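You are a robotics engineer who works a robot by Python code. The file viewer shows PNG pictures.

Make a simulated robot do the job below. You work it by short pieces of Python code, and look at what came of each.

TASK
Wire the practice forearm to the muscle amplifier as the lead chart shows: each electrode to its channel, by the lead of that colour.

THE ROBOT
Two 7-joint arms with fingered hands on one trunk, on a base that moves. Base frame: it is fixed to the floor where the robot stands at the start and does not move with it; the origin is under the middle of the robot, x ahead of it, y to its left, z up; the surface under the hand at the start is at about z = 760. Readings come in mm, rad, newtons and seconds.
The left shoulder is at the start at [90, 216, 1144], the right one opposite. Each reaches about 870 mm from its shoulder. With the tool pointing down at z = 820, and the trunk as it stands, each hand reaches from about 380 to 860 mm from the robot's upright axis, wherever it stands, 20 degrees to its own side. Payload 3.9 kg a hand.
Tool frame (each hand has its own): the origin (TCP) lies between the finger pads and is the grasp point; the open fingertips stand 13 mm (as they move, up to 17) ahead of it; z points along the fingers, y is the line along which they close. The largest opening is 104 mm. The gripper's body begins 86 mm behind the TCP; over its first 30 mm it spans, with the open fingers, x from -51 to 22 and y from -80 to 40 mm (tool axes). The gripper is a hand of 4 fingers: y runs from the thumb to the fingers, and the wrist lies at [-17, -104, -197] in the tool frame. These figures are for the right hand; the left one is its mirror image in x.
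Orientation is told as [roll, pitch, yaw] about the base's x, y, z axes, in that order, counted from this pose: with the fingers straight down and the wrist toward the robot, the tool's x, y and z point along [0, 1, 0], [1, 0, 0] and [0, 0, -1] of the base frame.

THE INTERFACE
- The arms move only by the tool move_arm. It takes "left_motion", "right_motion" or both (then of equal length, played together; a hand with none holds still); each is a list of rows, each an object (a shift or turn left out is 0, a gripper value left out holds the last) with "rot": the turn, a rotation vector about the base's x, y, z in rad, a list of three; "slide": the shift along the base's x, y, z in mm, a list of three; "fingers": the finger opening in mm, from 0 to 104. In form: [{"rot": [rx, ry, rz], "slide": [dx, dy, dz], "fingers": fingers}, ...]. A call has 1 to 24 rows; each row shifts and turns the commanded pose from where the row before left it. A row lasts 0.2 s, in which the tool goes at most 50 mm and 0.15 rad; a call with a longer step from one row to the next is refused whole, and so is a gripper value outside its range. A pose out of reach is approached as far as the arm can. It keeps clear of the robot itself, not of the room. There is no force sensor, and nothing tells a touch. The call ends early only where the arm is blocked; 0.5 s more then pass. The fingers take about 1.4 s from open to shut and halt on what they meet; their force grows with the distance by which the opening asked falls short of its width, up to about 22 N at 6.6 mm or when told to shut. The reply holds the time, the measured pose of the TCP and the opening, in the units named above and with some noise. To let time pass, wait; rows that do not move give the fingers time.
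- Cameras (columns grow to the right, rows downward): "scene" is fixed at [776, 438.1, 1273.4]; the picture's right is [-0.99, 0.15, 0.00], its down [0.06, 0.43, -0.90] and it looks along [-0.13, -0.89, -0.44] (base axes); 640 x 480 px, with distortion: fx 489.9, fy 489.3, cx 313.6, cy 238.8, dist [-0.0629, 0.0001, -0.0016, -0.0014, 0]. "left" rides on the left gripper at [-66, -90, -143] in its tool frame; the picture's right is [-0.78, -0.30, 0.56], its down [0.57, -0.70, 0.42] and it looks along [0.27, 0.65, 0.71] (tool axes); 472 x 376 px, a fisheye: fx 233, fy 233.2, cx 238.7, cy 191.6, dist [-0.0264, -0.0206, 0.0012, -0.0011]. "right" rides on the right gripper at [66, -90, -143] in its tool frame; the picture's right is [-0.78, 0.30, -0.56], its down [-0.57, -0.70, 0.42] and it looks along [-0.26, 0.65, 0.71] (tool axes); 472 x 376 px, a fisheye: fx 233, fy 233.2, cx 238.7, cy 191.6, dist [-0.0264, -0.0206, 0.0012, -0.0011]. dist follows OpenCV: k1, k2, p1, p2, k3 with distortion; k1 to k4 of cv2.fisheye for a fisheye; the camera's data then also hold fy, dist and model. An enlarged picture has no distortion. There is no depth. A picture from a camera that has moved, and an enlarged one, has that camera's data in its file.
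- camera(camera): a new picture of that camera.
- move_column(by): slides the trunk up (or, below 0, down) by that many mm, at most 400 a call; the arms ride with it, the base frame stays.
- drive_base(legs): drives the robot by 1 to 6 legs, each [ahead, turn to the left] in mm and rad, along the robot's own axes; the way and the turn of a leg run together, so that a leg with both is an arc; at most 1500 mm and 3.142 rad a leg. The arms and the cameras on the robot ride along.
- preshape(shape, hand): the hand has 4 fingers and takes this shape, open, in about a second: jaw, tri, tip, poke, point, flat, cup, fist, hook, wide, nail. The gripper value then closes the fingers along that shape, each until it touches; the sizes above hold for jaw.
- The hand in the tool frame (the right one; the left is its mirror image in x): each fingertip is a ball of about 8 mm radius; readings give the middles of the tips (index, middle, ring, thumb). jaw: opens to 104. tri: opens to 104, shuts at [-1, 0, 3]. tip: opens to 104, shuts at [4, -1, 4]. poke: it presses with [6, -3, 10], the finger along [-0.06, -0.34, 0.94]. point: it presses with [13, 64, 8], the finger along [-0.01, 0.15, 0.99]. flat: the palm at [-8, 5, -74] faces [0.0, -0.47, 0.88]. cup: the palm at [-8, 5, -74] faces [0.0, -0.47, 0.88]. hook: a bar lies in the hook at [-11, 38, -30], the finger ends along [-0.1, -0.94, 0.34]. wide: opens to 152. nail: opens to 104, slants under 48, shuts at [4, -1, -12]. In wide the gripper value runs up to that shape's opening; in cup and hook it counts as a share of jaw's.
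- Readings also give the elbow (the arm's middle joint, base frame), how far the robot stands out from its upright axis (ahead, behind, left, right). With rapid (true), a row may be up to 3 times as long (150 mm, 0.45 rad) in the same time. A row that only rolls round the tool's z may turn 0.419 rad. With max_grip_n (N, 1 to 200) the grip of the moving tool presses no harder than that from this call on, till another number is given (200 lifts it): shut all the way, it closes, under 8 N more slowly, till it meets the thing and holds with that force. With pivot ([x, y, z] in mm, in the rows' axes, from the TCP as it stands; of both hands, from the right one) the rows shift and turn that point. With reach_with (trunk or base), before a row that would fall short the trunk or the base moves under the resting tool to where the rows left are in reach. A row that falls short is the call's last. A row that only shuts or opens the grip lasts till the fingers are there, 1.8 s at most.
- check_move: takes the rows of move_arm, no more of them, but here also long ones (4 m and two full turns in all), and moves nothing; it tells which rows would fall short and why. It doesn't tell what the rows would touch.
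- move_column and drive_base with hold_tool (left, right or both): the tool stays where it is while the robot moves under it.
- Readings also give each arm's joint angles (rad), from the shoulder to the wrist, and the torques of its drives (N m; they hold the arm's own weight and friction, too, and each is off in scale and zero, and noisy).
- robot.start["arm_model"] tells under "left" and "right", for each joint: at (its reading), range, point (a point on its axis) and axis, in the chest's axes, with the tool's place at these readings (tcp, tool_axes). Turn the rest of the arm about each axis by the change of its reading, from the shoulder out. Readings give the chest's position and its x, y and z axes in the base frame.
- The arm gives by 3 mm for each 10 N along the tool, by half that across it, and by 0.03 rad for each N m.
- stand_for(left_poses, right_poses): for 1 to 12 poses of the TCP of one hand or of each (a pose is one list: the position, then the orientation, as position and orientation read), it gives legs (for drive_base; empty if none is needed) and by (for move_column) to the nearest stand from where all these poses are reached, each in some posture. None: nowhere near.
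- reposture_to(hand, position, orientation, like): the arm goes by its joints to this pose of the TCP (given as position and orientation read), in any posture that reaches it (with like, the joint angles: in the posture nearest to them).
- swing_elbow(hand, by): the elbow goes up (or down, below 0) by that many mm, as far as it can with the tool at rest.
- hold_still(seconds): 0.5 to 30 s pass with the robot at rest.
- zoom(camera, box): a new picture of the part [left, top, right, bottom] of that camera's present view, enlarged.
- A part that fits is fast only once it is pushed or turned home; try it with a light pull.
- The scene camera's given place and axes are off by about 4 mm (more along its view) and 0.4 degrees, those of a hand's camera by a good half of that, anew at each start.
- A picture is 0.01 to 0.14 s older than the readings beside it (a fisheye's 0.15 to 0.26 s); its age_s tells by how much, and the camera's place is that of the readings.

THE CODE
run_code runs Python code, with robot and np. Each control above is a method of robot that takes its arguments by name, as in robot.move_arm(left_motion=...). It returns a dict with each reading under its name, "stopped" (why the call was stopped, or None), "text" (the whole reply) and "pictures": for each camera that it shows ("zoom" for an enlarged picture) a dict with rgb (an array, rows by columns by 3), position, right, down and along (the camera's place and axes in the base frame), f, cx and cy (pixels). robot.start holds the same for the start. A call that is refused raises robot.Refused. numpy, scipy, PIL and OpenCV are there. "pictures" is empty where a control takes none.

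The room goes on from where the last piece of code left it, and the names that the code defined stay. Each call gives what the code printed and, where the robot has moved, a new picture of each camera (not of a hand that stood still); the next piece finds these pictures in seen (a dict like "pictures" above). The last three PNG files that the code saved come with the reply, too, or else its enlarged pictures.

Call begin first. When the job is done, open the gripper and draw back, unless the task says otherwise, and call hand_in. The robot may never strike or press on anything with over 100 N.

Request:
begin()

```text
The code runs in /workdir/runs/start0.
clock: 0.0
left_position: [601.0, -77.4, 1064.3]
left_orientation: [0.001, -0.001, -0.001]
left_grip_width: 103.8
left_shape: jaw
left_fingertips: [[-12.3, 59.3, 3.4], [11.1, 59.8, 3.3], [34.5, 60.3, -0.3], [0.1, -59.9, 1.8]]
left_joint angles: [1.682, 0.578, -1.093, 1.33, -2.016, 1.52, -2.072]
left_joint torques: [18.87, 5.47, 9.59, 0.54, -0.01, -0.6, 0.05]
left_elbow: [368.6, 253.6, 1204.4]
right_position: [318.0, -489.9, 1099.9]
right_orientation: [0.0, -0.001, 0.0]
right_grip_width: 103.4
right_shape: jaw
right_fingertips: [[11.4, 58.4, 2.4], [-10.4, 60.3, 3.8], [-35.1, 59.0, -0.3], [-0.4, -60.2, 0.7]]
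right_joint angles: [-0.305, 1.037, 1.211, 2.314, 1.539, -1.911, 0.208]
right_joint torques: [2.53, 11.79, 3.32, -0.76, -0.28, 0.82, -0.29]
right_elbow: [12.4, -485.9, 1008.8]
trunk travel left (down, up): [-575.0, 365.0]
robot x, y, heading: [0.4, 0.5, -0.0]
stands out: [679.0, 235.0, 325.0, 547.0]
chest position: [0.2, 0.1, 1122.7]
chest axes: [[1.0, 0.0, -0.0002], [0.0, 1.0, 0.0002], [0.0002, -0.0002, 1.0]]
at 0 s; pictures: scene, right, left
```

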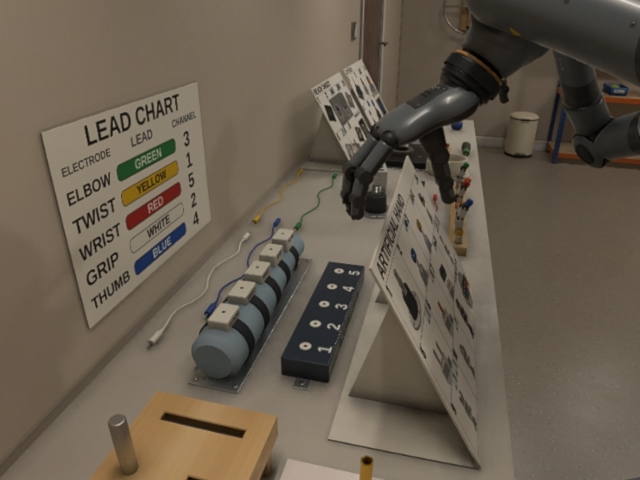

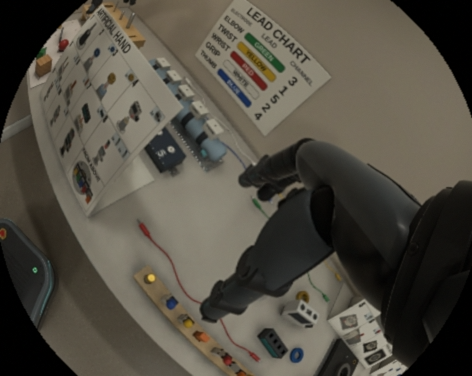

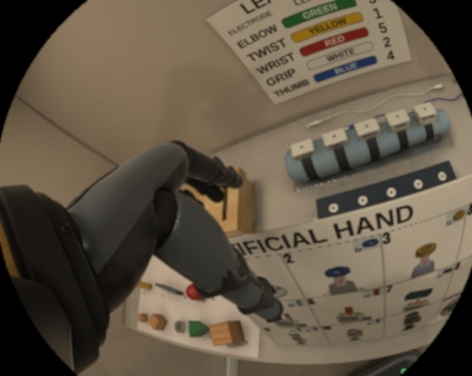

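```python
import numpy as np
from PIL import Image
print(robot.start.keys())
for k,v in robot.start['pictures'].items():
    print(k,{a:b for a,b in v.items() if a!='rgb'})
print(robot.start['arm_model'])
r=robot.zoom(camera='scene',box=[30,70,230,330]); 
r=robot.zoom(camera='scene',box=[130,210,390,405]); 
r=robot.zoom(camera='scene',box=[220,140,400,275]); 
print(r['text'])
```

```text
dict_keys(['stopped', 'text', 'clock', 'left_position', 'left_orientation', 'left_grip_width', 'left_shape', 'left_fingertips', 'left_joint angles', 'left_joint torques', 'left_elbow', 'right_position', 'right_orientation', 'right_grip_width', 'right_shape', 'right_fingertips', 'right_joint angles', 'right_joint torques', 'right_elbow', 'trunk travel left (down, up)', 'robot x, y, heading', 'stands out', 'chest position', 'chest axes', 'pictures', 'arm_model'])
scene {'position': array([ 776. ,  438.1, 1273.4]), 'right': array([-0.9893,  0.1461,  0.    ]), 'down': array([ 0.0641,  0.4339, -0.8987]), 'along': array([-0.1313, -0.8891, -0.4386]), 'f': 489.9, 'cx': 313.6, 'cy': 238.8, 'fy': 489.3, 'dist': array([-0.0629,  0.0001, -0.0016, -0.0014,  0.    ]), 'model': 'radial', 'age_s': 0.094}
right {'position': array([ 228.3, -423. , 1243.6]), 'right': array([ 0.2969, -0.7761,  0.5562]), 'down': array([-0.7012, -0.5727, -0.4246]), 'along': array([ 0.6482, -0.264 , -0.7143]), 'f': 233.0, 'cx': 238.7, 'cy': 191.6, 'fy': 233.2, 'dist': array([-0.0264, -0.0206,  0.0012, -0.0011]), 'model': 'fisheye', 'age_s': 0.207}
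left {'position': array([ 511.4, -142.6, 1206.1]), 'right': array([-0.295 , -0.7762, -0.5573]), 'down': array([-0.7011,  0.572 , -0.4257]), 'along': array([ 0.6492,  0.2651, -0.7129]), 'f': 233.0, 'cx': 238.7, 'cy': 191.6, 'fy': 233.2, 'dist': array([-0.0264, -0.0206,  0.0012, -0.0011]), 'model': 'fisheye', 'age_s': 0.21}
{'left': {'at': [1.68232, 0.57823, -1.09223, 1.32977, -2.01586, 1.52036, -2.07188], 'range': [[-1.15192, 2.96706], [-0.40143, 2.56563], [-2.56563, 2.56563], [0.03491, 2.51327], [-2.86234, 2.86234], [-2.00713, 2.00713], [-3.00197, 3.00197]], 'point': [[69.8, 153.7, 0.1], [90.2, 216.5, 21.9], [173.1, 236.5, 37.8], [372.2, 254.7, 81.2], [443.6, 172.7, 112.2], [496.4, -59.9, 137.3], [529.6, -59.9, 93.4]], 'axis': [[0.0, -0.9554, -0.2954], [-0.1115, -0.2935, 0.9494], [-0.9555, -0.2308, -0.1836], [0.2247, -0.1666, -0.9601], [-0.4137, 0.8758, -0.2488], [0.6996, 0.4807, 0.5287], [-0.6027, -0.0005, 0.798]], 'slides': [False, False, False, False, False, False, False], 'tcp': [601.1, -76.6, -59.2], 'tool_axes': [[-0.0005, 1.0, 0.0002], [1.0, 0.0005, 0.0011], [0.0011, 0.0002, -1.0]]}, 'right': {'at': [-0.30473, 1.0362, 1.21196, 2.31431, 1.5399, -1.91079, 0.20857], 'range': [[-1.15192, 2.96706], [-0.40143, 2.56563], [-2.56563, 2.56563], [0.03491, 2.51327], [-2.86234, 2.86234], [-2.00713, 2.00713], [-3.00197, 3.00197]], 'point': [[69.8, -153.4, 0.1], [63.7, -222.6, 1.0], [44.4, -296.4, -40.3], [15.0, -483.9, -116.7], [79.1, -491.7, -23.9], [213.5, -506.6, 174.2], [246.6, -506.6, 130.3]], 'axis': [[0.0, -0.9553, 0.2957], [-0.954, 0.0887, 0.2865], [-0.2222, -0.8505, -0.4768], [-0.8225, -0.099, 0.5601], [0.5358, 0.1954, 0.8214], [0.1653, -0.9783, 0.1249], [0.602, -0.0002, -0.7985]], 'slides': [False, False, False, False, False, False, False], 'tcp': [318.0, -489.8, -22.3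], 'tool_axes': [[0.0, 1.0, -0.0003], [1.0, 0.0, 0.0002], [0.0002, -0.0003, -1.0]]}}
3.54 times; it has an f, cx and cy of its own
at 0 s; pictures: 002_zoom.png, 003_zoom.png, 004_zoom.png
```

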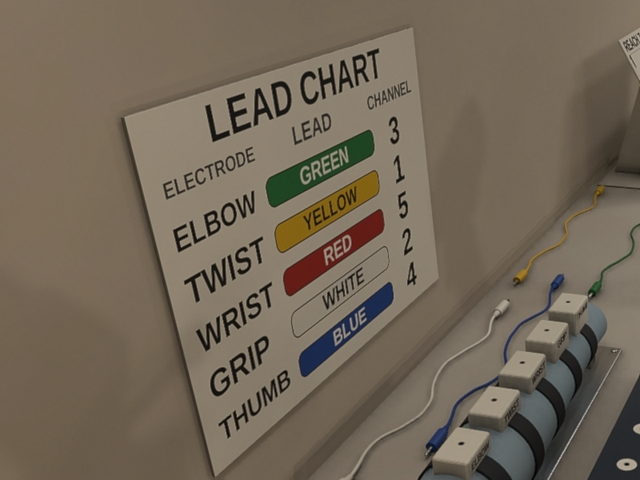

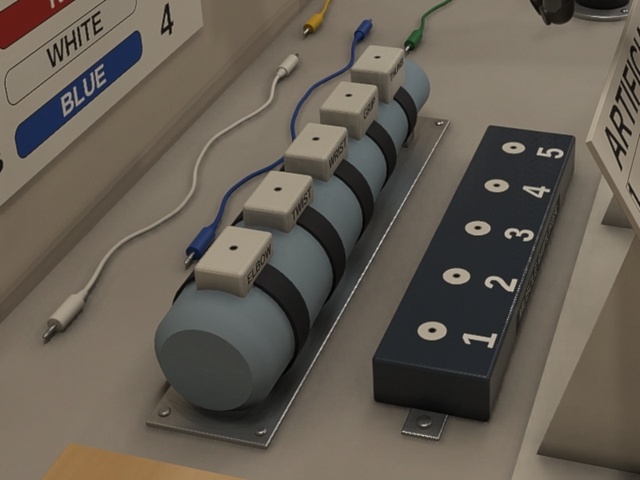

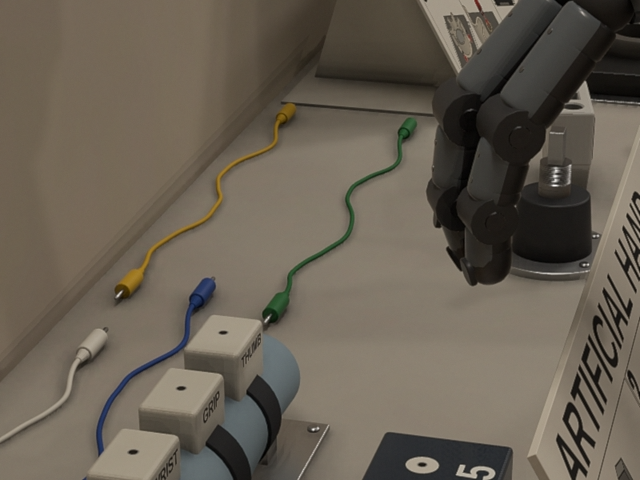

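```python
import cv2
from scipy.spatial.transform import Rotation as Rot
np.set_printoptions(precision=2,suppress=True,linewidth=150)
def ray(p,uv):
    K=np.array([[p['f'],0,p['cx']],[0,p.get('fy',p['f']),p['cy']],[0,0,1.]])
    pts=np.array(uv,float).reshape(-1,1,2)
    m=p.get('model')
    if m=='fisheye': n=cv2.fisheye.undistortPoints(pts,K,np.array(p['dist'],float))
    elif m=='radial': n=cv2.undistortPoints(pts,K,np.array(p['dist'],float))
    else: n=cv2.undistortPoints(pts,K,None)
    n=n.reshape(2)
    d=n[0]*np.array(p['right'])+n[1]*np.array(p['down'])+np.array(p['along'])
    return np.array(p['position'],float),d/np.linalg.norm(d)
def onz(p,uv,z):
    o,d=ray(p,uv); return o+d*(z-o[2])/d[2]
def proj(p,P):
    v=np.array(P,float)-p['position']
    c=np.array([v@p['right'],v@p['down'],v@p['along']])
    K=np.array([[p['f'],0,p['cx']],[0,p.get('fy',p['f']),p['cy']],[0,0,1.]])
    m=p.get('model')
    if m=='fisheye': u,_=cv2.fisheye.projectPoints(c.reshape(1,1,3),np.zeros(3),np.zeros(3),K,np.array(p['dist'],float))
    elif m=='radial': u,_=cv2.projectPoints(c.reshape(1,1,3),np.zeros(3),np.zeros(3),K,np.array(p['dist'],float))
    else: u,_=cv2.projectPoints(c.reshape(1,1,3),np.zeros(3),np.zeros(3),K,None)
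    return u.reshape(2)
def tri(obs):
    A=np.zeros((3,3));b=np.zeros(3);rs=[]
    for p,uv in obs:
        o,d=ray(p,uv);M=np.eye(3)-np.outer(d,d);A+=M;b+=M@o;rs.append((o,M))
    X=np.linalg.solve(A,b)
    return X,np.array([np.linalg.norm(M@(X-o)) for o,M in rs])
def zoom(cam,box):
    return robot.zoom(camera=cam,box=[int(round(b)) for b in box])['pictures']['zoom']
S0=robot.start['pictures']
z2=zoom('scene',[130,210,390,405])
print({a:b for a,b in z2.items() if a!='rgb'})
sc=S0['scene']
for n,uv in dict(whiteA=(153,340),whiteB=(245,237),blueA=(211,310),blueB=(277,223),yelA=(257,218),yelB=(301,172),grA=(298,227),grB=(334,177),postA=(329,439),postB=(480,469),plateA=(189,383),plateB=(239,393),plateC=(312,259),tabledge=(513,479),tabledge2=(475,125),wall=(100,370),wall2=(290,175),knob=(376,215)).items():
    print(n,onz(sc,uv,762))
rc=S0['right']
for n,uv in dict(redA=(143,228),redB=(254,356),grA=(257,203),rack=(138,274),postc=(88,216),postd=(153,183),knob=(300,315),blk=(273,343)).items():
    print(n,onz(rc,uv,762))
lc=S0['left']
print(tri([(sc,(224,311)),(lc,(302,146))]))
print(tri([(sc,(284,232)),(lc,(426,108))]))
print(tri([(sc,(306,346)),(lc,(333,208))]))
print(tri([(sc,(339,271)),(lc,(442,178))]))
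print(tri([(sc,(370,267)),(lc,(230,238))]))
zoom('left',[270,70,472,230]);zoom('right',[100,160,340,376])
```

```text
{'position': array([ 776. ,  438.1, 1273.4]), 'right': array([-0.99,  0.15,  0.  ]), 'down': array([ 0.06,  0.43, -0.9 ]), 'along': array([-0.13, -0.89, -0.44]), 'f': 1185.2, 'cx': 452.1, 'cy': 70.0, 'age_s': 0.094}
whiteA [ 946.83 -253.11  762.  ]
whiteB [ 784.32 -632.3   762.  ]
blueA [ 853.16 -330.24  762.  ]
blueB [ 701.76 -703.13  762.  ]
yelA [ 750.85 -742.6   762.  ]
yelB [  590.42 -1103.51   762.  ]
grA [ 651.69 -670.99  762.  ]
grB [  491.75 -1037.53   762.  ]
postA [689.97  -6.1  762.  ]
postB [514.98  69.77 762.  ]
plateA [ 878.61 -139.18  762.  ]
plateB [ 804.83 -107.97  762.  ]
plateC [ 641.17 -498.95  762.  ]
tabledge [481.67  90.46 762.  ]
tabledge2 [ -293.67 -1679.37   762.  ]
wall [1018.58 -186.38  762.  ]
wall2 [  629.6  -1078.01   762.  ]
knob [ 438.44 -716.65  762.  ]
redA [ 414.54 -430.91  762.  ]
redB [ 254.99 -806.69  762.  ]
grA [ 672.21 -669.08  762.  ]
rack [ 320.69 -470.12  762.  ]
postc [ 360.95 -316.23  762.  ]
postd [ 523.87 -392.    762.  ]
knob [ 414.09 -931.09  762.  ]
blk [ 305.3  -855.03  762.  ]
(array([ 819.5 , -173.33,  863.81]), array([1.02, 1.02]))
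(array([ 707.65, -422.65,  868.43]), array([0.91, 0.91]))
(array([ 701.93, -152.89,  802.26]), array([1.8, 1.8]))
(array([ 607.81, -366.68,  803.82]), array([0.17, 0.17]))
(array([ 644.31,  -34.1 , 1001.84]), array([3.15, 3.15]))
at 0 s; pictures: 005_zoom.png, 006_zoom.png, 007_zoom.png
```

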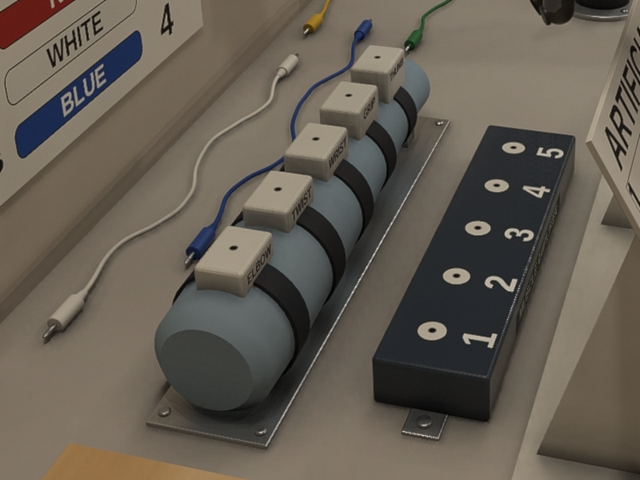

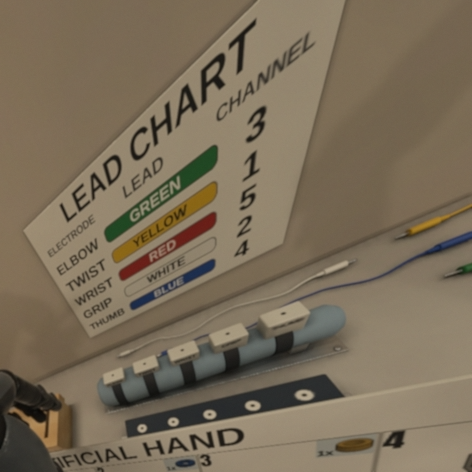

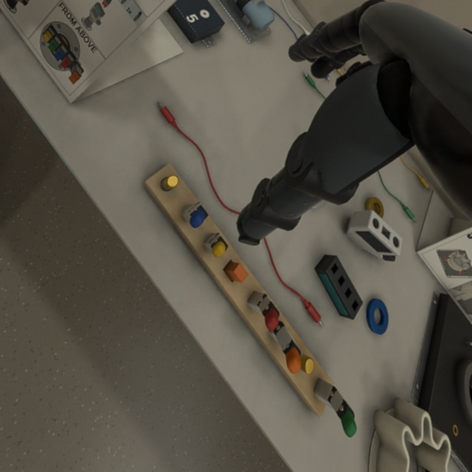

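```python
import time,datetime
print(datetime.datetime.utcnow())
def show(r,keys=('position','orientation','grip_width','fingertips','joint angles','elbow'),hands=('left','right')):
    print('t',r['clock'],'stopped',r['stopped'],'base',r.get('robot x, y, heading'),'chest',r.get('chest position'))
    for h in hands:
        print(h,{k:r.get(h+'_'+k) for k in keys})
def sheet(ims,name,cols=None):
    ims=[i['rgb'] if isinstance(i,dict) else i for i in ims]
    cols=cols or len(ims); rows=(len(ims)+cols-1)//cols
    h=max(i.shape[0] for i in ims); w=max(i.shape[1] for i in ims)
    out=np.zeros((h*rows,w*cols,3),np.uint8)
    for k,i in enumerate(ims):
        out[(k//cols)*h:(k//cols)*h+i.shape[0],(k%cols)*w:(k%cols)*w+i.shape[1]]=i
    Image.fromarray(out).save(name)
ims=[]
r=robot.move_arm(left_motion=[{'slide':[0,0,30]},{'slide':[0,0,30]}])
for shp in ['tip','tri','nail']:
    r=robot.preshape(shape=shp,hand='left'); show(r,hands=['left'])
    for g in (30,12):
        r=robot.move_arm(left_motion=[{'fingers':g}]); show(r,keys=('grip_width','fingertips'),hands=['left'])
    ims.append(zoom('scene',[320,0,560,200])); ims.append(zoom('left',[120,110,340,330]))
sheet(ims,'a.png',2)
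print(r['text'])
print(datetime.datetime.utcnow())
```

```text
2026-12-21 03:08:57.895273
t 1.9 stopped None base [0.4, 0.5, -0.0] chest [-0.0, 0.1, 1122.7]
left {'position': [601.2, -77.7, 1123.2], 'orientation': [0.001, -0.001, -0.001], 'grip_width': 98.5, 'fingertips': [[-11.9, 57.6, 3.7], [11.7, -3.3, -44.8], [30.6, -7.2, -50.4], [0.1, -59.9, 1.8]], 'joint angles': [1.777, 0.572, -1.051, 1.241, -1.96, 1.583, -2.143], 'elbow': [369.9, 243.5, 1229.8]}
t 3.8 stopped None base [0.4, 0.5, -0.0] chest [0.1, 0.1, 1122.7]
left {'grip_width': 29.2, 'fingertips': [[-9.5, 21.2, 4.2], [11.5, -3.5, -45.6], [29.7, -7.6, -54.2], [0.6, -23.8, 3.1]]}
t 5.0 stopped None base [0.4, 0.5, -0.0] chest [0.1, 0.1, 1122.7]
left {'grip_width': 11.7, 'fingertips': [[-7.6, 13.2, 3.9], [11.5, -3.5, -45.6], [29.7, -7.6, -54.2], [-0.1, -14.9, 2.6]]}
t 6.0 stopped None base [0.4, 0.5, -0.0] chest [0.2, 0.1, 1122.7]
left {'position': [601.4, -77.6, 1123.1], 'orientation': [0.001, -0.001, -0.001], 'grip_width': 100.7, 'fingertips': [[-11.2, 57.5, 3.3], [11.5, 52.4, 4.8], [29.7, -7.6, -54.2], [0.3, -58.8, 0.9]], 'joint angles': [1.777, 0.572, -1.051, 1.239, -1.96, 1.583, -2.145], 'elbow': [367.4, 243.1, 1231.1]}
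t 7.8 stopped None base [0.4, 0.5, -0.0] chest [0.1, 0.1, 1122.7]
left {'grip_width': 29.9, 'fingertips': [[-9.8, 20.6, 2.3], [10.6, 21.6, 3.7], [29.6, -7.4, -55.3], [-0.1, -21.5, 2.3]]}
t 9.6 stopped None base [0.4, 0.5, -0.0] chest [0.1, 0.1, 1122.7]
left {'grip_width': 9.1, 'fingertips': [[-7.7, 13.8, 3.8], [10.6, 13.2, 4.4], [29.5, -7.1, -54.3], [0.3, -12.5, 3.7]]}
t 10.4 stopped None base [0.4, 0.5, -0.0] chest [0.1, 0.1, 1122.7]
left {'position': [601.3, -77.6, 1123.1], 'orientation': [0.001, -0.001, -0.001], 'grip_width': 97.0, 'fingertips': [[-12.1, 56.5, 3.6], [11.0, -3.7, -42.1], [29.5, -7.1, -54.3], [0.0, -59.4, 2.9]], 'joint angles': [1.777, 0.572, -1.051, 1.241, -1.96, 1.583, -2.145], 'elbow': [365.5, 245.3, 1230.9]}
t 12.8 stopped None base [0.4, 0.5, -0.0] chest [0.1, 0.1, 1122.7]
left {'grip_width': 29.9, 'fingertips': [[-9.0, 21.0, -11.7], [11.1, -3.6, -46.4], [29.5, -7.1, -54.3], [-1.1, -23.8, -13.0]]}
t 14.3 stopped None base [0.4, 0.5, -0.0] chest [0.1, 0.1, 1122.7]
left {'grip_width': 11.8, 'fingertips': [[-7.7, 11.6, -12.9], [10.9, -3.7, -46.0], [29.9, -6.8, -54.8], [-1.5, -14.0, -14.4]]}
clock: 14.3
left_position: [601.3, -77.6, 1123.1]
left_orientation: [0.001, -0.001, -0.001]
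left_grip_width: 11.8
left_shape: nail
left_fingertips: [[-7.7, 11.6, -12.9], [10.9, -3.7, -46.0], [29.9, -6.8, -54.8], [-1.5, -14.0, -14.4]]
left_joint angles: [1.777, 0.572, -1.051, 1.241, -1.96, 1.583, -2.145]
left_joint torques: [18.87, 6.32, 9.09, 0.23, 0.05, -0.52, 0.01]
left_elbow: [364.9, 245.1, 1232.1]
right_position: [318.1, -490.1, 1099.7]
right_orientation: [0.0, -0.001, 0.0]
right_grip_width: 103.4
right_shape: jaw
right_fingertips: [[11.4, 58.4, 2.4], [-10.4, 60.3, 3.8], [-35.1, 59.0, -0.3], [-0.4, -60.2, 0.7]]
right_joint angles: [-0.305, 1.037, 1.211, 2.314, 1.539, -1.909, 0.208]
right_joint torques: [2.43, 11.88, 3.45, -0.75, -0.27, 0.81, -0.28]
right_elbow: [12.4, -485.9, 1008.8]
left joints allow a turn about the tool's z of: [0.698, -1.222]
trunk travel left (down, up): [-575.0, 365.0]
robot x, y, heading: [0.4, 0.5, -0.0]
stands out: [656.0, 235.0, 318.0, 547.0]
chest position: [0.1, 0.1, 1122.7]
chest axes: [[1.0, 0.0, -0.0001], [0.0, 1.0, 0.0002], [0.0001, -0.0002, 1.0]]
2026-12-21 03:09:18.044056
at 14 s; pictures: scene, left, a.png
```

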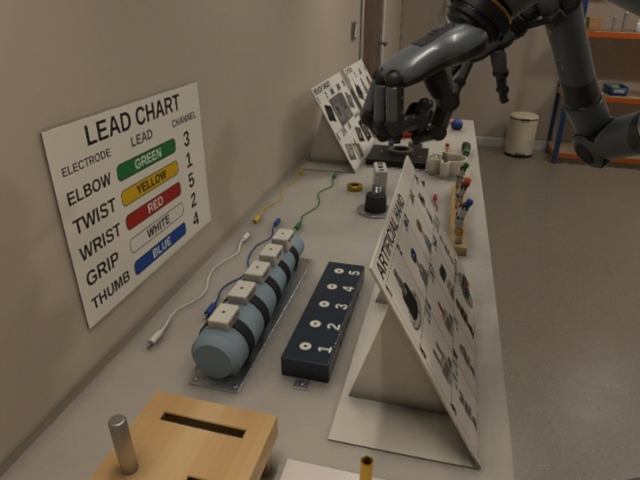

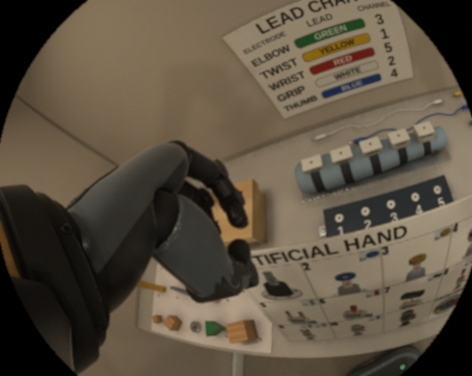

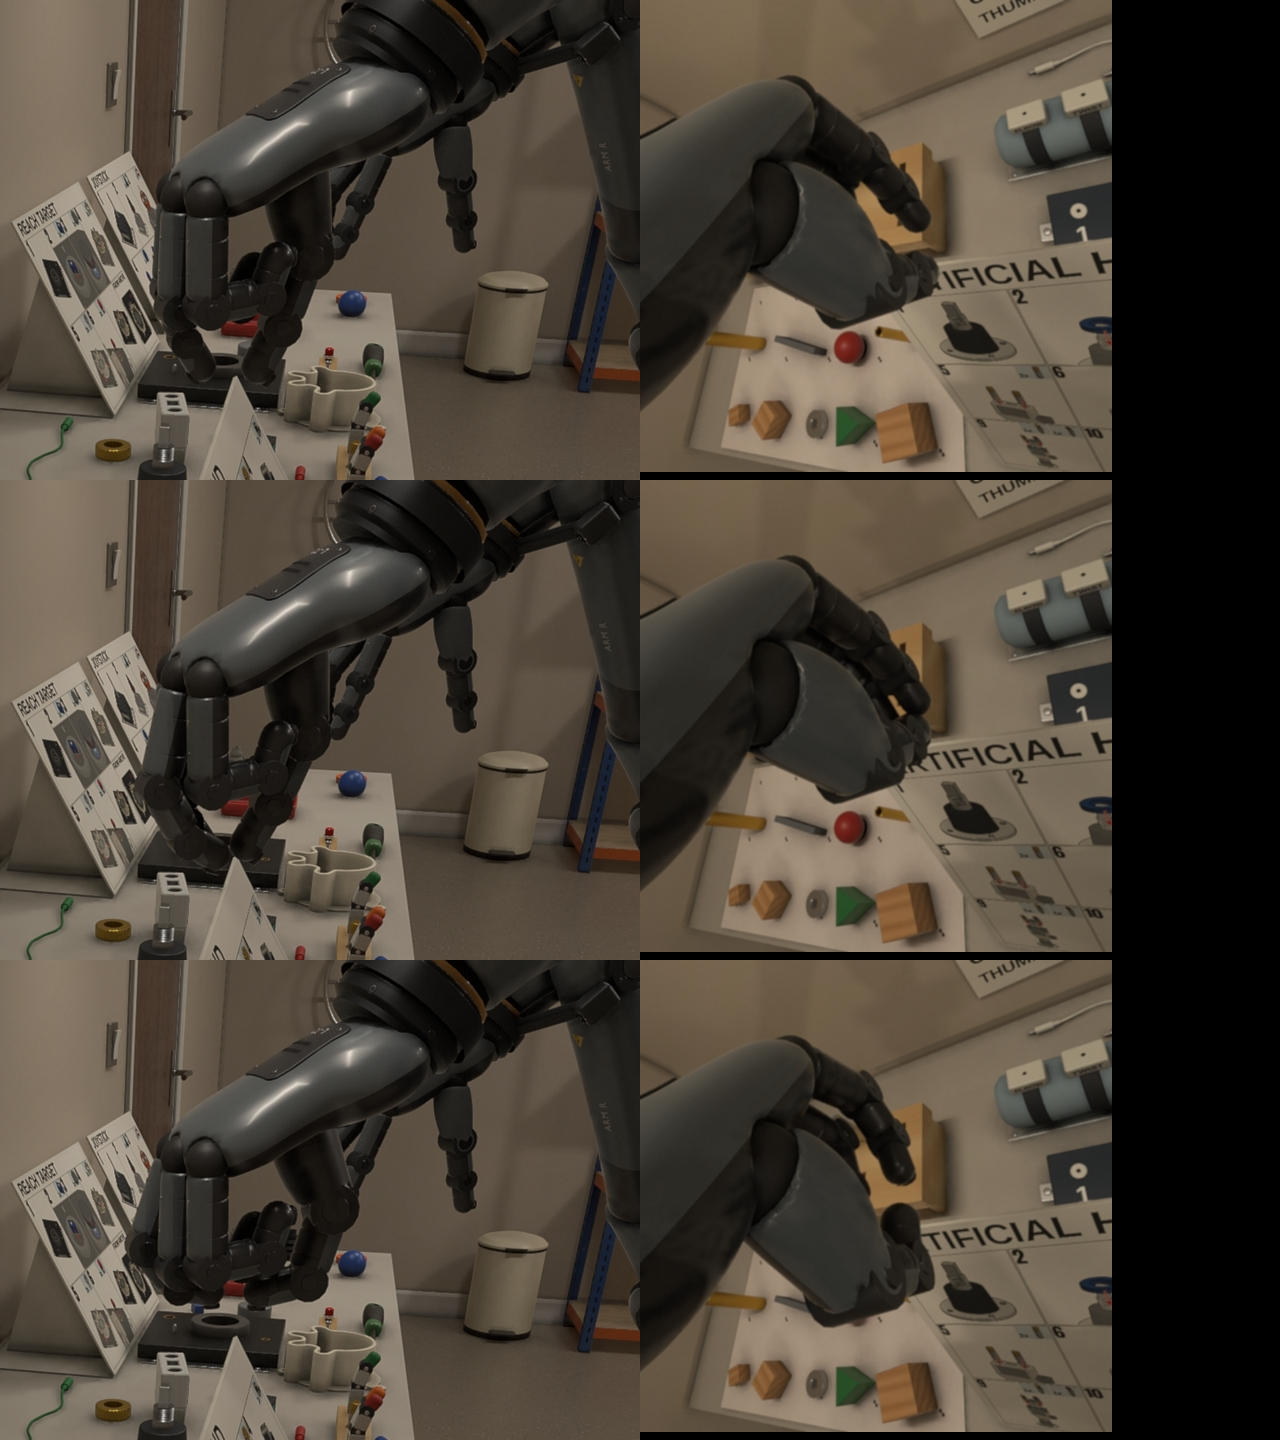

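```python
ang=np.arctan2(-0.403,0.915)
U=np.array([np.cos(ang),np.sin(ang),0]);V=np.array([-np.sin(ang),np.cos(ang),0]);Z=np.array([0,0,1.])
RT=np.stack([U,V,Z],1)
def T(P): return RT.T@np.array(P,float)
def B(p): return RT@np.array(p,float)
def zat(cam,P,half=None):
    p=robot.camera(camera=cam)['pictures'][cam]
    u=proj(p,P)
    if cam=='scene':
        w=half or 53; h=w*0.75; W,H=640,480
    else:
        w=h=half or 40; W,H=472,376
    x=np.clip(u[0],w,W-w); y=np.clip(u[1],h,H-h)
    return zoom(cam,[x-w,y-h,x+w,y+h])
za=zat('scene',[930,-270,765]); zb=zat('scene',[760,-680,765]); zc=zat('scene',[800,-215,866]); zd=zat('scene',[680,-200,803])
ze=zat('scene',[730,-370,866]); zf=zat('scene',[630,-320,803])
sheet([za,zb,zc,zd,ze,zf],'a.png',2)
print(za['f'])
```

```text
2882.1
at 14 s; pictures: a.png
```

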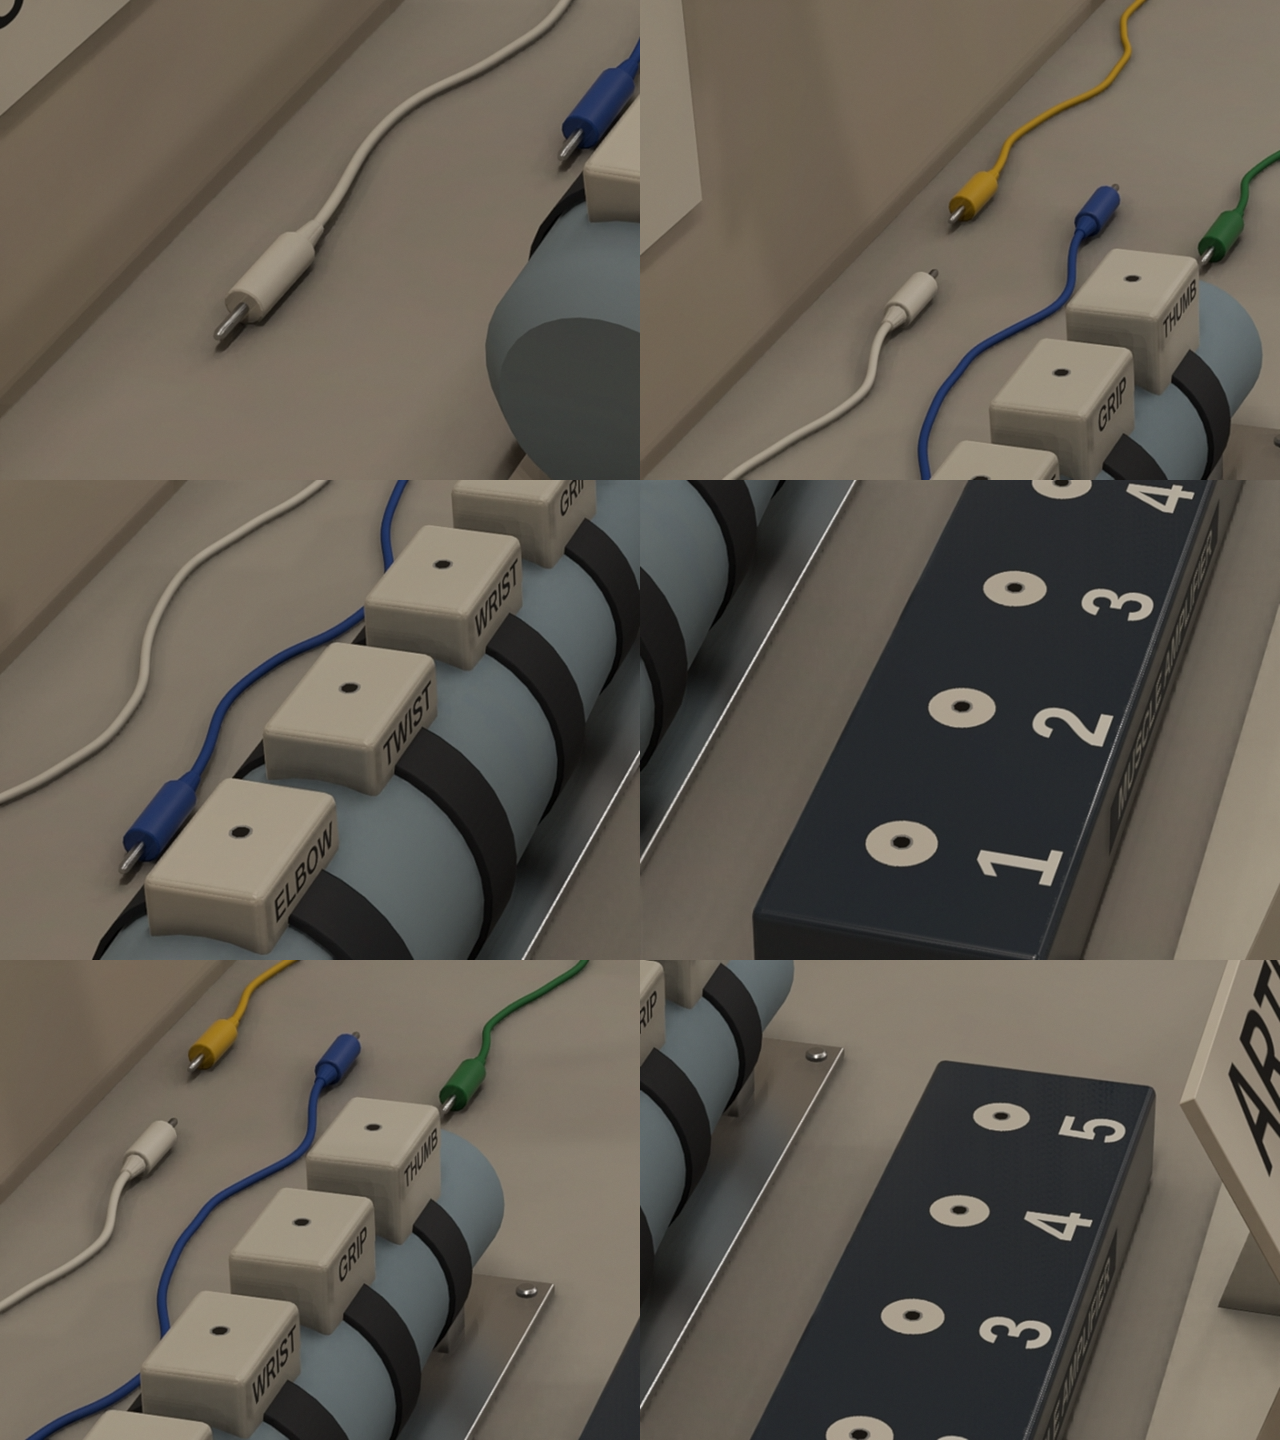

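```python
for n,uv in dict(tip=(217,347),face=(243,305),back=(302,245),relief=(321,220)).items():
    print(n,T(onz(za,uv,766)))
print('wall',T(onz(za,(200,210),760)),T(onz(za,(10,408),760)),T(onz(zb,(240,232),760)))
print('yel',T(onz(zb,(951-640,226),766)),T(onz(zb,(962-640,207),766)),T(onz(zb,(987-640,181),766)))
print('dia',np.linalg.norm(onz(za,(227,294),766)-za['position'])/za['f'])
l1=zat('left',[763,-298,866],half=90); l2=zat('left',[655,-260,803],half=80)
r1=zat('right',[414,-440,765]); r2=zat('right',[255,-800,765])
sheet([l1,l2,r1,r2],'a.png',2)
```

```text
tip [961.58 179.61 766.  ]
face [964.83 161.65 766.  ]
back [963.66 133.01 766.  ]
relief [964.71 120.98 766.  ]
wall [1006.95  119.11  760.  ] [1005.91  210.44  760.  ] [1010.67 -324.62  760.  ]
yel [ 978.74 -326.03  766.  ] [ 981.54 -345.61  766.  ] [ 981.35 -374.46  766.  ]
dia 0.3020419695212076
at 14 s; pictures: a.png
```

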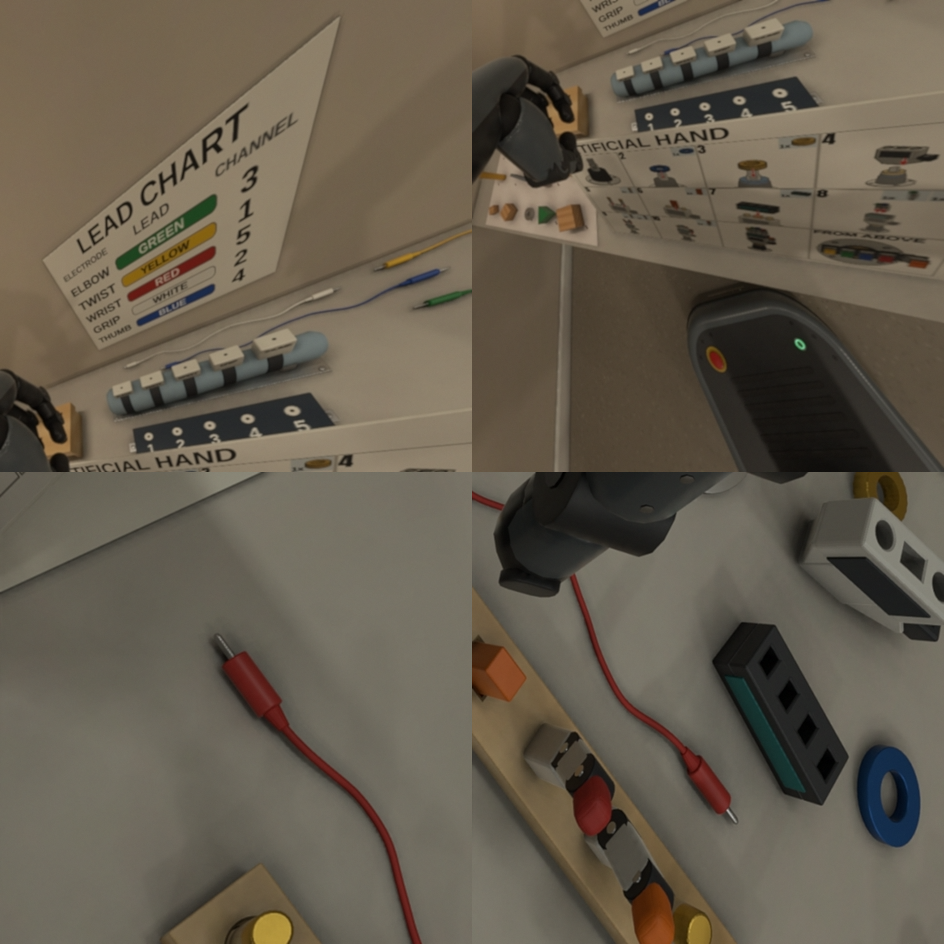

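```python
R0=np.array([[0,1,0],[1,0,0],[0,0,-1.]]).T
def o2R(o): return Rot.from_euler('xyz',o).as_matrix()@R0
def R2o(R): return Rot.from_matrix(R@R0.T).as_euler('xyz')
last=None
def upd(r):
    global last
    last=r; return r
def state():
    return upd(robot.hold_still(seconds=0.5))
def pose(h,r=None):
    r=r or last
    return np.array(r[h+'_position'],float),o2R(r[h+'_orientation'])
def rv(axis,deg): 
    axis=np.array(axis,float); return Rot.from_rotvec(axis/np.linalg.norm(axis)*np.radians(deg)).as_matrix()
AM=robot.start['arm_model']
def fk(h,q):
    m=AM[h]; Rr=np.eye(3); t=np.zeros(3); pts=[]; axs=[]
    for i in range(7):
        p=np.array(m['point'][i]); a=np.array(m['axis'][i]); a=a/np.linalg.norm(a)
        pts.append(Rr@p+t); axs.append(Rr@a)
        Ri=Rot.from_rotvec(a*(q[i]-m['at'][i])).as_matrix()
        t=Rr@(p-Ri@p)+t; Rr=Rr@Ri
    return Rr@np.array(m['tcp'])+t, Rr@np.array(m['tool_axes']).T, np.array(pts), np.array(axs)
r=upd(robot.move_column(by=120)); show(r)
r=upd(robot.drive_base(legs=[[0,float(ang)]])); show(r)
print(r['text'])
for h in ('left','right'):
    P,R,pts,axs=fk(h,r[h+'_joint angles']); C=np.array(r['chest axes']).T
    print(C@P+r['chest position'],R2o(C@R),pose(h)[0])
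```

```text
t 16.4 stopped None base [0.4, 0.5, -0.0] chest [0.1, -0.2, 1241.4]
left {'position': [601.4, -77.2, 1242.1], 'orientation': [0.002, -0.001, -0.001], 'grip_width': 11.7, 'fingertips': [[-8.3, 13.4, -12.5], [10.9, -3.7, -46.0], [29.7, -6.9, -53.1], [-0.4, -14.8, -12.9]], 'joint angles': [1.773, 0.571, -1.044, 1.239, -1.965, 1.587, -2.147], 'elbow': [366.5, 243.5, 1348.9]}
right {'position': [317.9, -491.5, 1219.7], 'orientation': [0.0, -0.001, 0.0], 'grip_width': 103.4, 'fingertips': [[11.4, 58.4, 2.4], [-10.4, 60.3, 3.8], [-35.9, 59.7, -0.5], [-0.4, -60.2, 0.7]], 'joint angles': [-0.305, 1.035, 1.213, 2.316, 1.539, -1.911, 0.208], 'elbow': [17.9, -483.8, 1124.5]}
t 18.6 stopped None base [2.4, 2.9, -0.41] chest [-0.2, -0.0, 1241.5]
left {'position': [519.9, -310.4, 1242.5], 'orientation': [0.0, 0.002, -0.409], 'grip_width': 11.7, 'fingertips': [[-8.3, 13.4, -12.5], [10.9, -3.7, -46.0], [29.7, -6.9, -53.1], [-0.4, -14.8, -12.9]], 'joint angles': [1.773, 0.571, -1.044, 1.239, -1.965, 1.587, -2.147], 'elbow': [433.1, 76.6, 1351.8]}
right {'position': [96.4, -576.1, 1220.2], 'orientation': [-0.002, 0.0, -0.409], 'grip_width': 103.6, 'fingertips': [[11.4, 58.4, 2.4], [-10.4, 60.3, 3.8], [-35.9, 59.7, -0.5], [-0.4, -60.2, 0.7]], 'joint angles': [-0.304, 1.038, 1.211, 2.313, 1.539, -1.909, 0.209], 'elbow': [-179.4, -450.9, 1126.2]}
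clock: 18.6
left_position: [519.9, -310.4, 1242.5]
left_orientation: [0.0, 0.002, -0.409]
left_grip_width: 11.7
left_shape: nail
left_fingertips: [[-8.3, 13.4, -12.5], [10.9, -3.7, -46.0], [29.7, -6.9, -53.1], [-0.4, -14.8, -12.9]]
left_joint angles: [1.773, 0.571, -1.044, 1.239, -1.965, 1.587, -2.147]
left_joint torques: [18.89, 6.28, 8.94, 0.75, 0.08, -0.43, 0.0]
left_elbow: [433.1, 76.6, 1351.8]
right_position: [96.4, -576.1, 1220.2]
right_orientation: [-0.002, 0.0, -0.409]
right_grip_width: 103.6
right_shape: jaw
right_fingertips: [[11.4, 58.4, 2.4], [-10.4, 60.3, 3.8], [-35.9, 59.7, -0.5], [-0.4, -60.2, 0.7]]
right_joint angles: [-0.304, 1.038, 1.211, 2.313, 1.539, -1.909, 0.209]
right_joint torques: [2.53, 11.85, 3.44, -0.84, -0.28, 0.82, -0.29]
right_elbow: [-179.4, -450.9, 1126.2]
trunk travel left (down, up): [-695.0, 245.0]
robot x, y, heading: [2.4, 2.9, -0.41]
stands out: [657.0, 243.0, 318.0, 547.0]
chest position: [-0.2, -0.0, 1241.5]
chest axes: [[0.9167, -0.3995, -0.0002], [0.3995, 0.9167, 0.0], [0.0002, -0.0001, 1.0]]
[ 520.11 -309.55 1242.54] [ 0.   -0.   -0.41] [ 519.9 -310.4 1242.5]
[  96.2  -576.44 1219.65] [-0.   -0.   -0.41] [  96.4 -576.1 1220.2]
at 19 s; pictures: scene, right, left
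```

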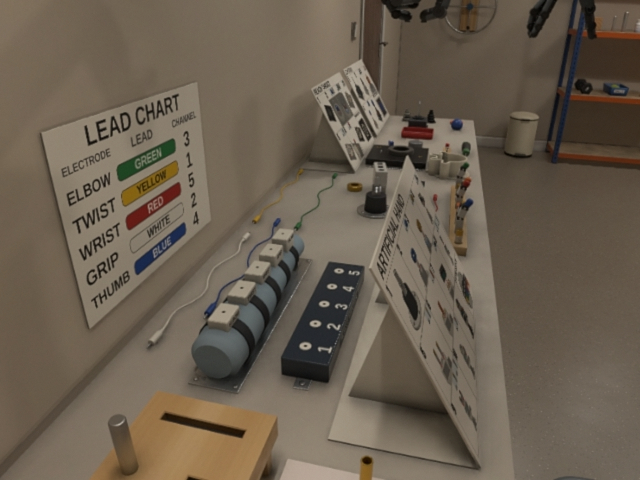

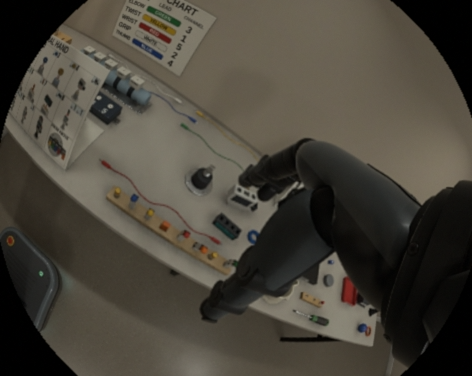

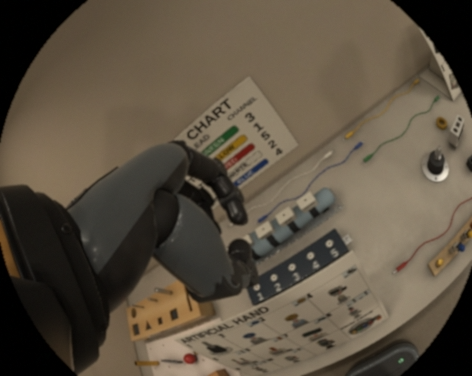

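```python
def virt(p,target,f=None,size=640,up=None):
    """re-aim an (undistorted) zoom picture at its own middle"""
    H,W=p['rgb'].shape[:2]
    o=np.array(p['position']); 
    a=ray(p,(W/2,H/2))[1] if target is None else (np.array(target)-o)/np.linalg.norm(np.array(target)-o)
    dn=np.array(p['down']) if up is None else -np.array(up,float)
    dn=dn-a*(dn@a); dn/=np.linalg.norm(dn); rt=np.cross(dn,a)
    f=f or p['f']
    Rs=np.stack([p['right'],p['down'],p['along']]); Rn=np.stack([rt,dn,a])
    Ks=np.array([[p['f'],0,p['cx']],[0,p['f'],p['cy']],[0,0,1]]); Kn=np.array([[f,0,size/2],[0,f,size/2],[0,0,1]])
    Hm=Ks@Rs@Rn.T@np.linalg.inv(Kn)
    im=cv2.warpPerspective(p['rgb'],Hm,(size,size),flags=cv2.INTER_CUBIC|cv2.WARP_INVERSE_MAP)
    return dict(rgb=im,position=o,right=rt,down=dn,along=a,f=f,cx=size/2,cy=size/2)
l1=zoom('left',[230,175,370,315]); l2=zoom('left',[320,70,472,222]); l3=zoom('left',[340,180,472,312]); r1=zoom('right',[60,40,200,180]); r2=zoom('right',[150,120,290,260]); r3=zoom('right',[0,20,140,160])
sheet([l1,l2,l3,r1,r2,r3],'a.png',3)
```

```text
at 19 s; pictures: a.png
```

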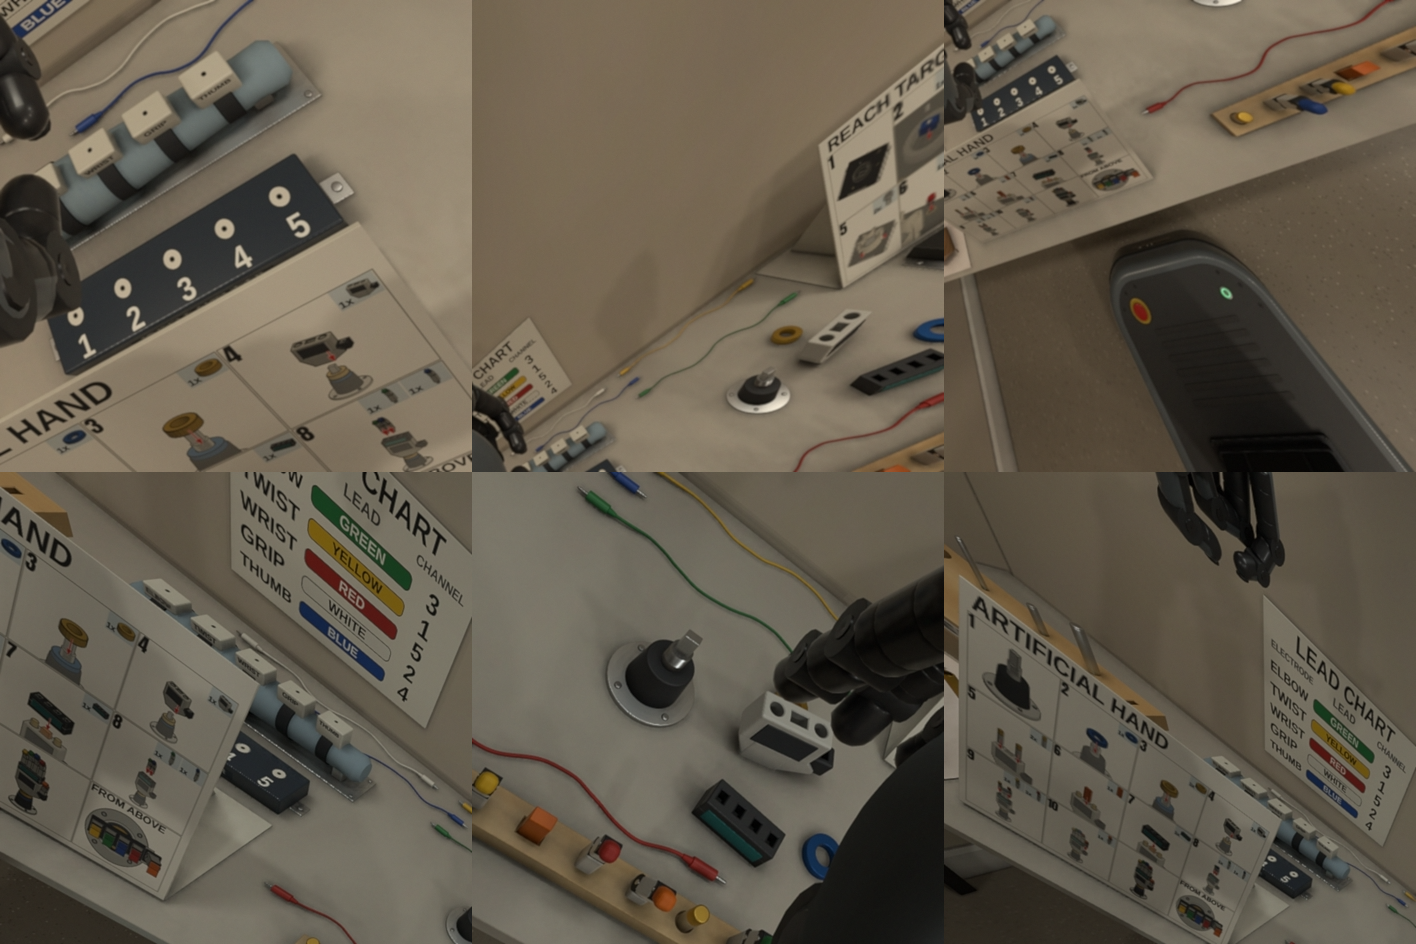

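```python
def tt(obs):
    X,e=tri(obs); return T(X),e
print('poster TR',tt([(l1,(357,223)),(r1,(255,207)),(sc,(408,157))]))
print('poster TL',tt([(r3,(16,104)),(zf,(542,142))]))
print('poster base far R',T(onz(r1,(272,353),762)),T(onz(r1,(165,427),762)))
print('ch1',tt([(l1,(75,316)),(zd,(261.5,362))]))
print('ch2',tt([(l1,(122.5,288)),(zd,(321.5,226.5))]))
print('ch3',tt([(l1,(172,259)),(zd,(374.5,107.5))]))
print('ch4',tt([(l1,(224.5,228.5)),(zf,(319.5,250))]))
print('ch5',tt([(l1,(280,196.5)),(zf,(361,156)),(r1,(279,302))]))
print('wrist',tt([(l1,(91,144)),(zc,(442.5,84.5))]))
print('grip',tt([(l1,(145,110)),(ze,(301.5,262))]))
print('thumb',tt([(l1,(203.5,73.5)),(ze,(373,167))]))
print('elbow',T(onz(zc,(240.5,351.5),866)),'twist',T(onz(zc,(349,207.5),866)))
print('knob top',tt([(r2,(692-472,635-472)),(l2,(768-472,369))]),'base',T(onz(r2,(650-472,690-472),762)))
print('white blk',tt([(r2,(775-472,700-472)),(l2,(820-472,345))]))
for n,uv in dict(blackblk1=(715,790),blackblk2=(765,845),redtip=(724,881),greentip=(579,486)).items(): print(n,T(onz(r2,(uv[0]-472,uv[1]-472),766 if 'tip' in n else 785)))
for n,uv in dict(ring=(786,334),yelB=(752,281),grB=(800,292),post2a=(758,274),post2b=(841,286)).items(): print(n,T(onz(l2,(uv[0]-472,uv[1]),763)))
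for n,uv in dict(racka=(1213,116),rackb=(1231,135),redA=(1143,113)).items(): print(n,T(onz(l3,(uv[0]-944,uv[1]),766)))
print('amp corners',[T(onz(zd,uv,803)) for uv in [(113,432),(408,474)]],[T(onz(zf,uv,803)) for uv in [(302,102),(514,127)]])
print('elec corners',[T(onz(zc,uv,866)) for uv in [(145,399),(268,418),(337,314),(229,297)]])
```

```text
poster TR (array([ 599.15, -139.55, 1026.66]), array([3.66, 1.  , 4.56]))
poster TL (array([ 594.12,  272.26, 1022.48]), array([1.6, 1.6]))
poster base far R [ 643.08 -144.66  762.  ] [ 453.79 -146.67  762.  ]
ch1 (array([706.06, 140.32, 800.03]), array([2., 2.]))
ch2 (array([706.77,  80.46, 800.05]), array([2.23, 2.23]))
ch3 (array([707.2 ,  21.16, 800.49]), array([2.43, 2.43]))
ch4 (array([707.57, -38.28, 800.71]), array([2.58, 2.58]))
ch5 (array([ 708.83, -100.36,  798.04]), array([3.98, 2.68, 2.64]))
wrist (array([826.13,  28.27, 860.77]), array([3.86, 3.86]))
grip (array([824.64, -38.44, 862.4 ]), array([3.16, 3.16]))
thumb (array([ 823.49, -105.79,  863.29]), array([2.26, 2.26]))
elbow [816.9  177.61 866.  ] twist [817.46 108.82 866.  ]
knob top (array([ 709.83, -498.4 ,  855.22]), array([0.64, 0.64])) base [ 698.23 -504.6   762.  ]
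white blk (array([ 711.47, -601.53,  839.81]), array([9.8, 9.8]))
blackblk1 [ 624.84 -608.88  785.  ]
blackblk2 [ 604.22 -681.58  785.  ]
redtip [ 555.65 -662.54  766.  ]
greentip [ 875.43 -314.61  766.  ]
ring [ 796.09 -652.02  763.  ]
yelB [ 992.36 -764.53  763.  ]
grB [ 873.64 -763.29  763.  ]
post2a [1000.93 -789.09  763.  ]
post2b [ 827.14 -798.96  763.  ]
racka [ 504.11 -294.81  766.  ]
rackb [ 471.55 -292.42  766.  ]
redA [ 550.92 -204.04  766.  ]
amp corners [array([730.23, 179.98, 803.  ]), array([657.4 , 175.77, 803.  ])] [array([ 731.31, -122.74,  803.  ]), array([ 660.44, -124.59,  803.  ])]
elec corners [array([830.44, 201.79, 866.  ]), array([799.03, 201.05, 866.  ]), array([800.64, 156.24, 866.  ]), array([829.85, 156.37, 866.  ])]
at 19 s; pictures: none, as the robot has not moved
```

```python
def rows_to(P0,Ra,P1,Rb,step=35,astep=0.12):
    d=np.array(P1)-np.array(P0); w=Rot.from_matrix(Rb@Ra.T).as_rotvec()
    n=int(max(1,np.ceil(np.linalg.norm(d)/step),np.ceil(np.linalg.norm(w)/astep)))
    return [{'slide':(d/n).tolist(),'rot':(w/n).tolist()} for _ in range(n)]
def run(h,rows,**kw):
    for i in range(0,len(rows),24):
        r=upd(robot.move_arm(**{h+'_motion':rows[i:i+24]},**kw))
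        if r['stopped']: print('STOPPED',r['stopped']); return r
    return r
def err(h,P,R):
    P0,Ra=pose(h); return np.array(P)-P0, np.degrees(np.linalg.norm(Rot.from_matrix(R@Ra.T).as_rotvec()))
def goto(h,P,R=None,step=35,astep=0.12,quiet=False,**kw):
    P0,Ra=pose(h); R=Ra if R is None else R
    r=run(h,rows_to(P0,Ra,P,R,step,astep),**kw)
    e,a=err(h,P,R)
    if not quiet or np.linalg.norm(e)>3: print(h,'at',T(pose(h)[0]),'err',T(e),round(a,2),'elbow',T(r[h+'_elbow']),'q',r[h+'_joint angles'])
    return r
def chk(h,wps):
    P0,Ra=pose(h); rows=[]
    for P,R in wps:
        rows.append({'slide':(np.array(P)-P0).tolist(),'rot':Rot.from_matrix(R@Ra.T).as_rotvec().tolist()}); P0,Ra=np.array(P),R
    r=robot.check_move(**{h+'_motion':rows}); print(r['text']); return r
def grip(h,g,n=None):
    kw={} if n is None else {'max_grip_n':n}
    r=upd(robot.move_arm(**{h+'_motion':[{'fingers':g}]},**kw)); print(h,'grip',r[h+'_grip_width'],r[h+'_fingertips']); return r
RD=RT@R0   # hand straight down, wrist toward the robot, in the bench frame
chk('left',[(B([450,330,1242]),RD)])
goto('left',B([450,330,1242]),RD)
upd(robot.preshape(shape='tip',hand='right')); upd(robot.preshape(shape='tip',hand='left'))
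grip('right',12)
r=upd(robot.drive_base(legs=[[150,0]])); show(r)
chk('right',[(B([700,-250,1220]),RD),(B([780,50,1180]),RD)])
```

```text
every row is in reach
left fingertips at the last pose, as now bent (base frame): [[554.0, 108.0, 1255.0], [546.0, 133.0, 1289.0], [550.0, 151.0, 1297.0], [531.0, 126.0, 1256.0]]
left at [ 448.71  331.59 1243.9 ] err [ 1.29 -1.59 -1.9 ] 0.34 elbow [  30.35  475.91 1378.9 ] q [1.169, 2.197, -0.855, 2.042, -1.189, 1.105, -2.841]
right grip 14.6 [[8.6, 9.0, 3.2], [-10.8, -4.1, -47.4], [-29.8, -7.0, -54.1], [1.1, -13.2, 2.1]]
t 28.5 stopped None base [140.0, -62.8, -0.413] chest [141.0, -60.6, 1241.9]
left {'position': [683.4, 61.3, 1241.7], 'orientation': [0.0, -0.001, -0.42], 'grip_width': 92.1, 'fingertips': [[-11.4, 57.4, 3.0], [10.9, -3.7, -46.0], [29.7, -6.9, -53.1], [1.1, -60.5, 1.1]], 'joint angles': [1.169, 2.197, -0.857, 2.042, -1.189, 1.105, -2.841], 'elbow': [355.5, 361.8, 1378.6]}
right {'position': [236.3, -637.9, 1219.0], 'orientation': [0.0, 0.002, -0.411], 'grip_width': 13.0, 'fingertips': [[8.5, 13.4, 3.8], [-12.0, -3.8, -45.8], [-29.8, -7.1, -53.9], [0.2, -14.7, 3.3]], 'joint angles': [-0.304, 1.038, 1.211, 2.313, 1.541, -1.909, 0.209], 'elbow': [-42.9, -512.8, 1126.6]}
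right hand would fall short: row 2 (row 2: joint 1, 2 at its end (1 is at the shoulder); short by 168.0 mm and 0.0 rad; another posture of the arm reaches the last pose; with reach_with the robot looks for a place from which the rows are in reach)
right fingertips at the last pose, as now bent (base frame): [[747.0, -266.0, 1177.0], [725.0, -276.0, 1227.0], [714.0, -292.0, 1235.0], [718.0, -262.0, 1178.0]]
at 29 s; pictures: scene, right, left
```

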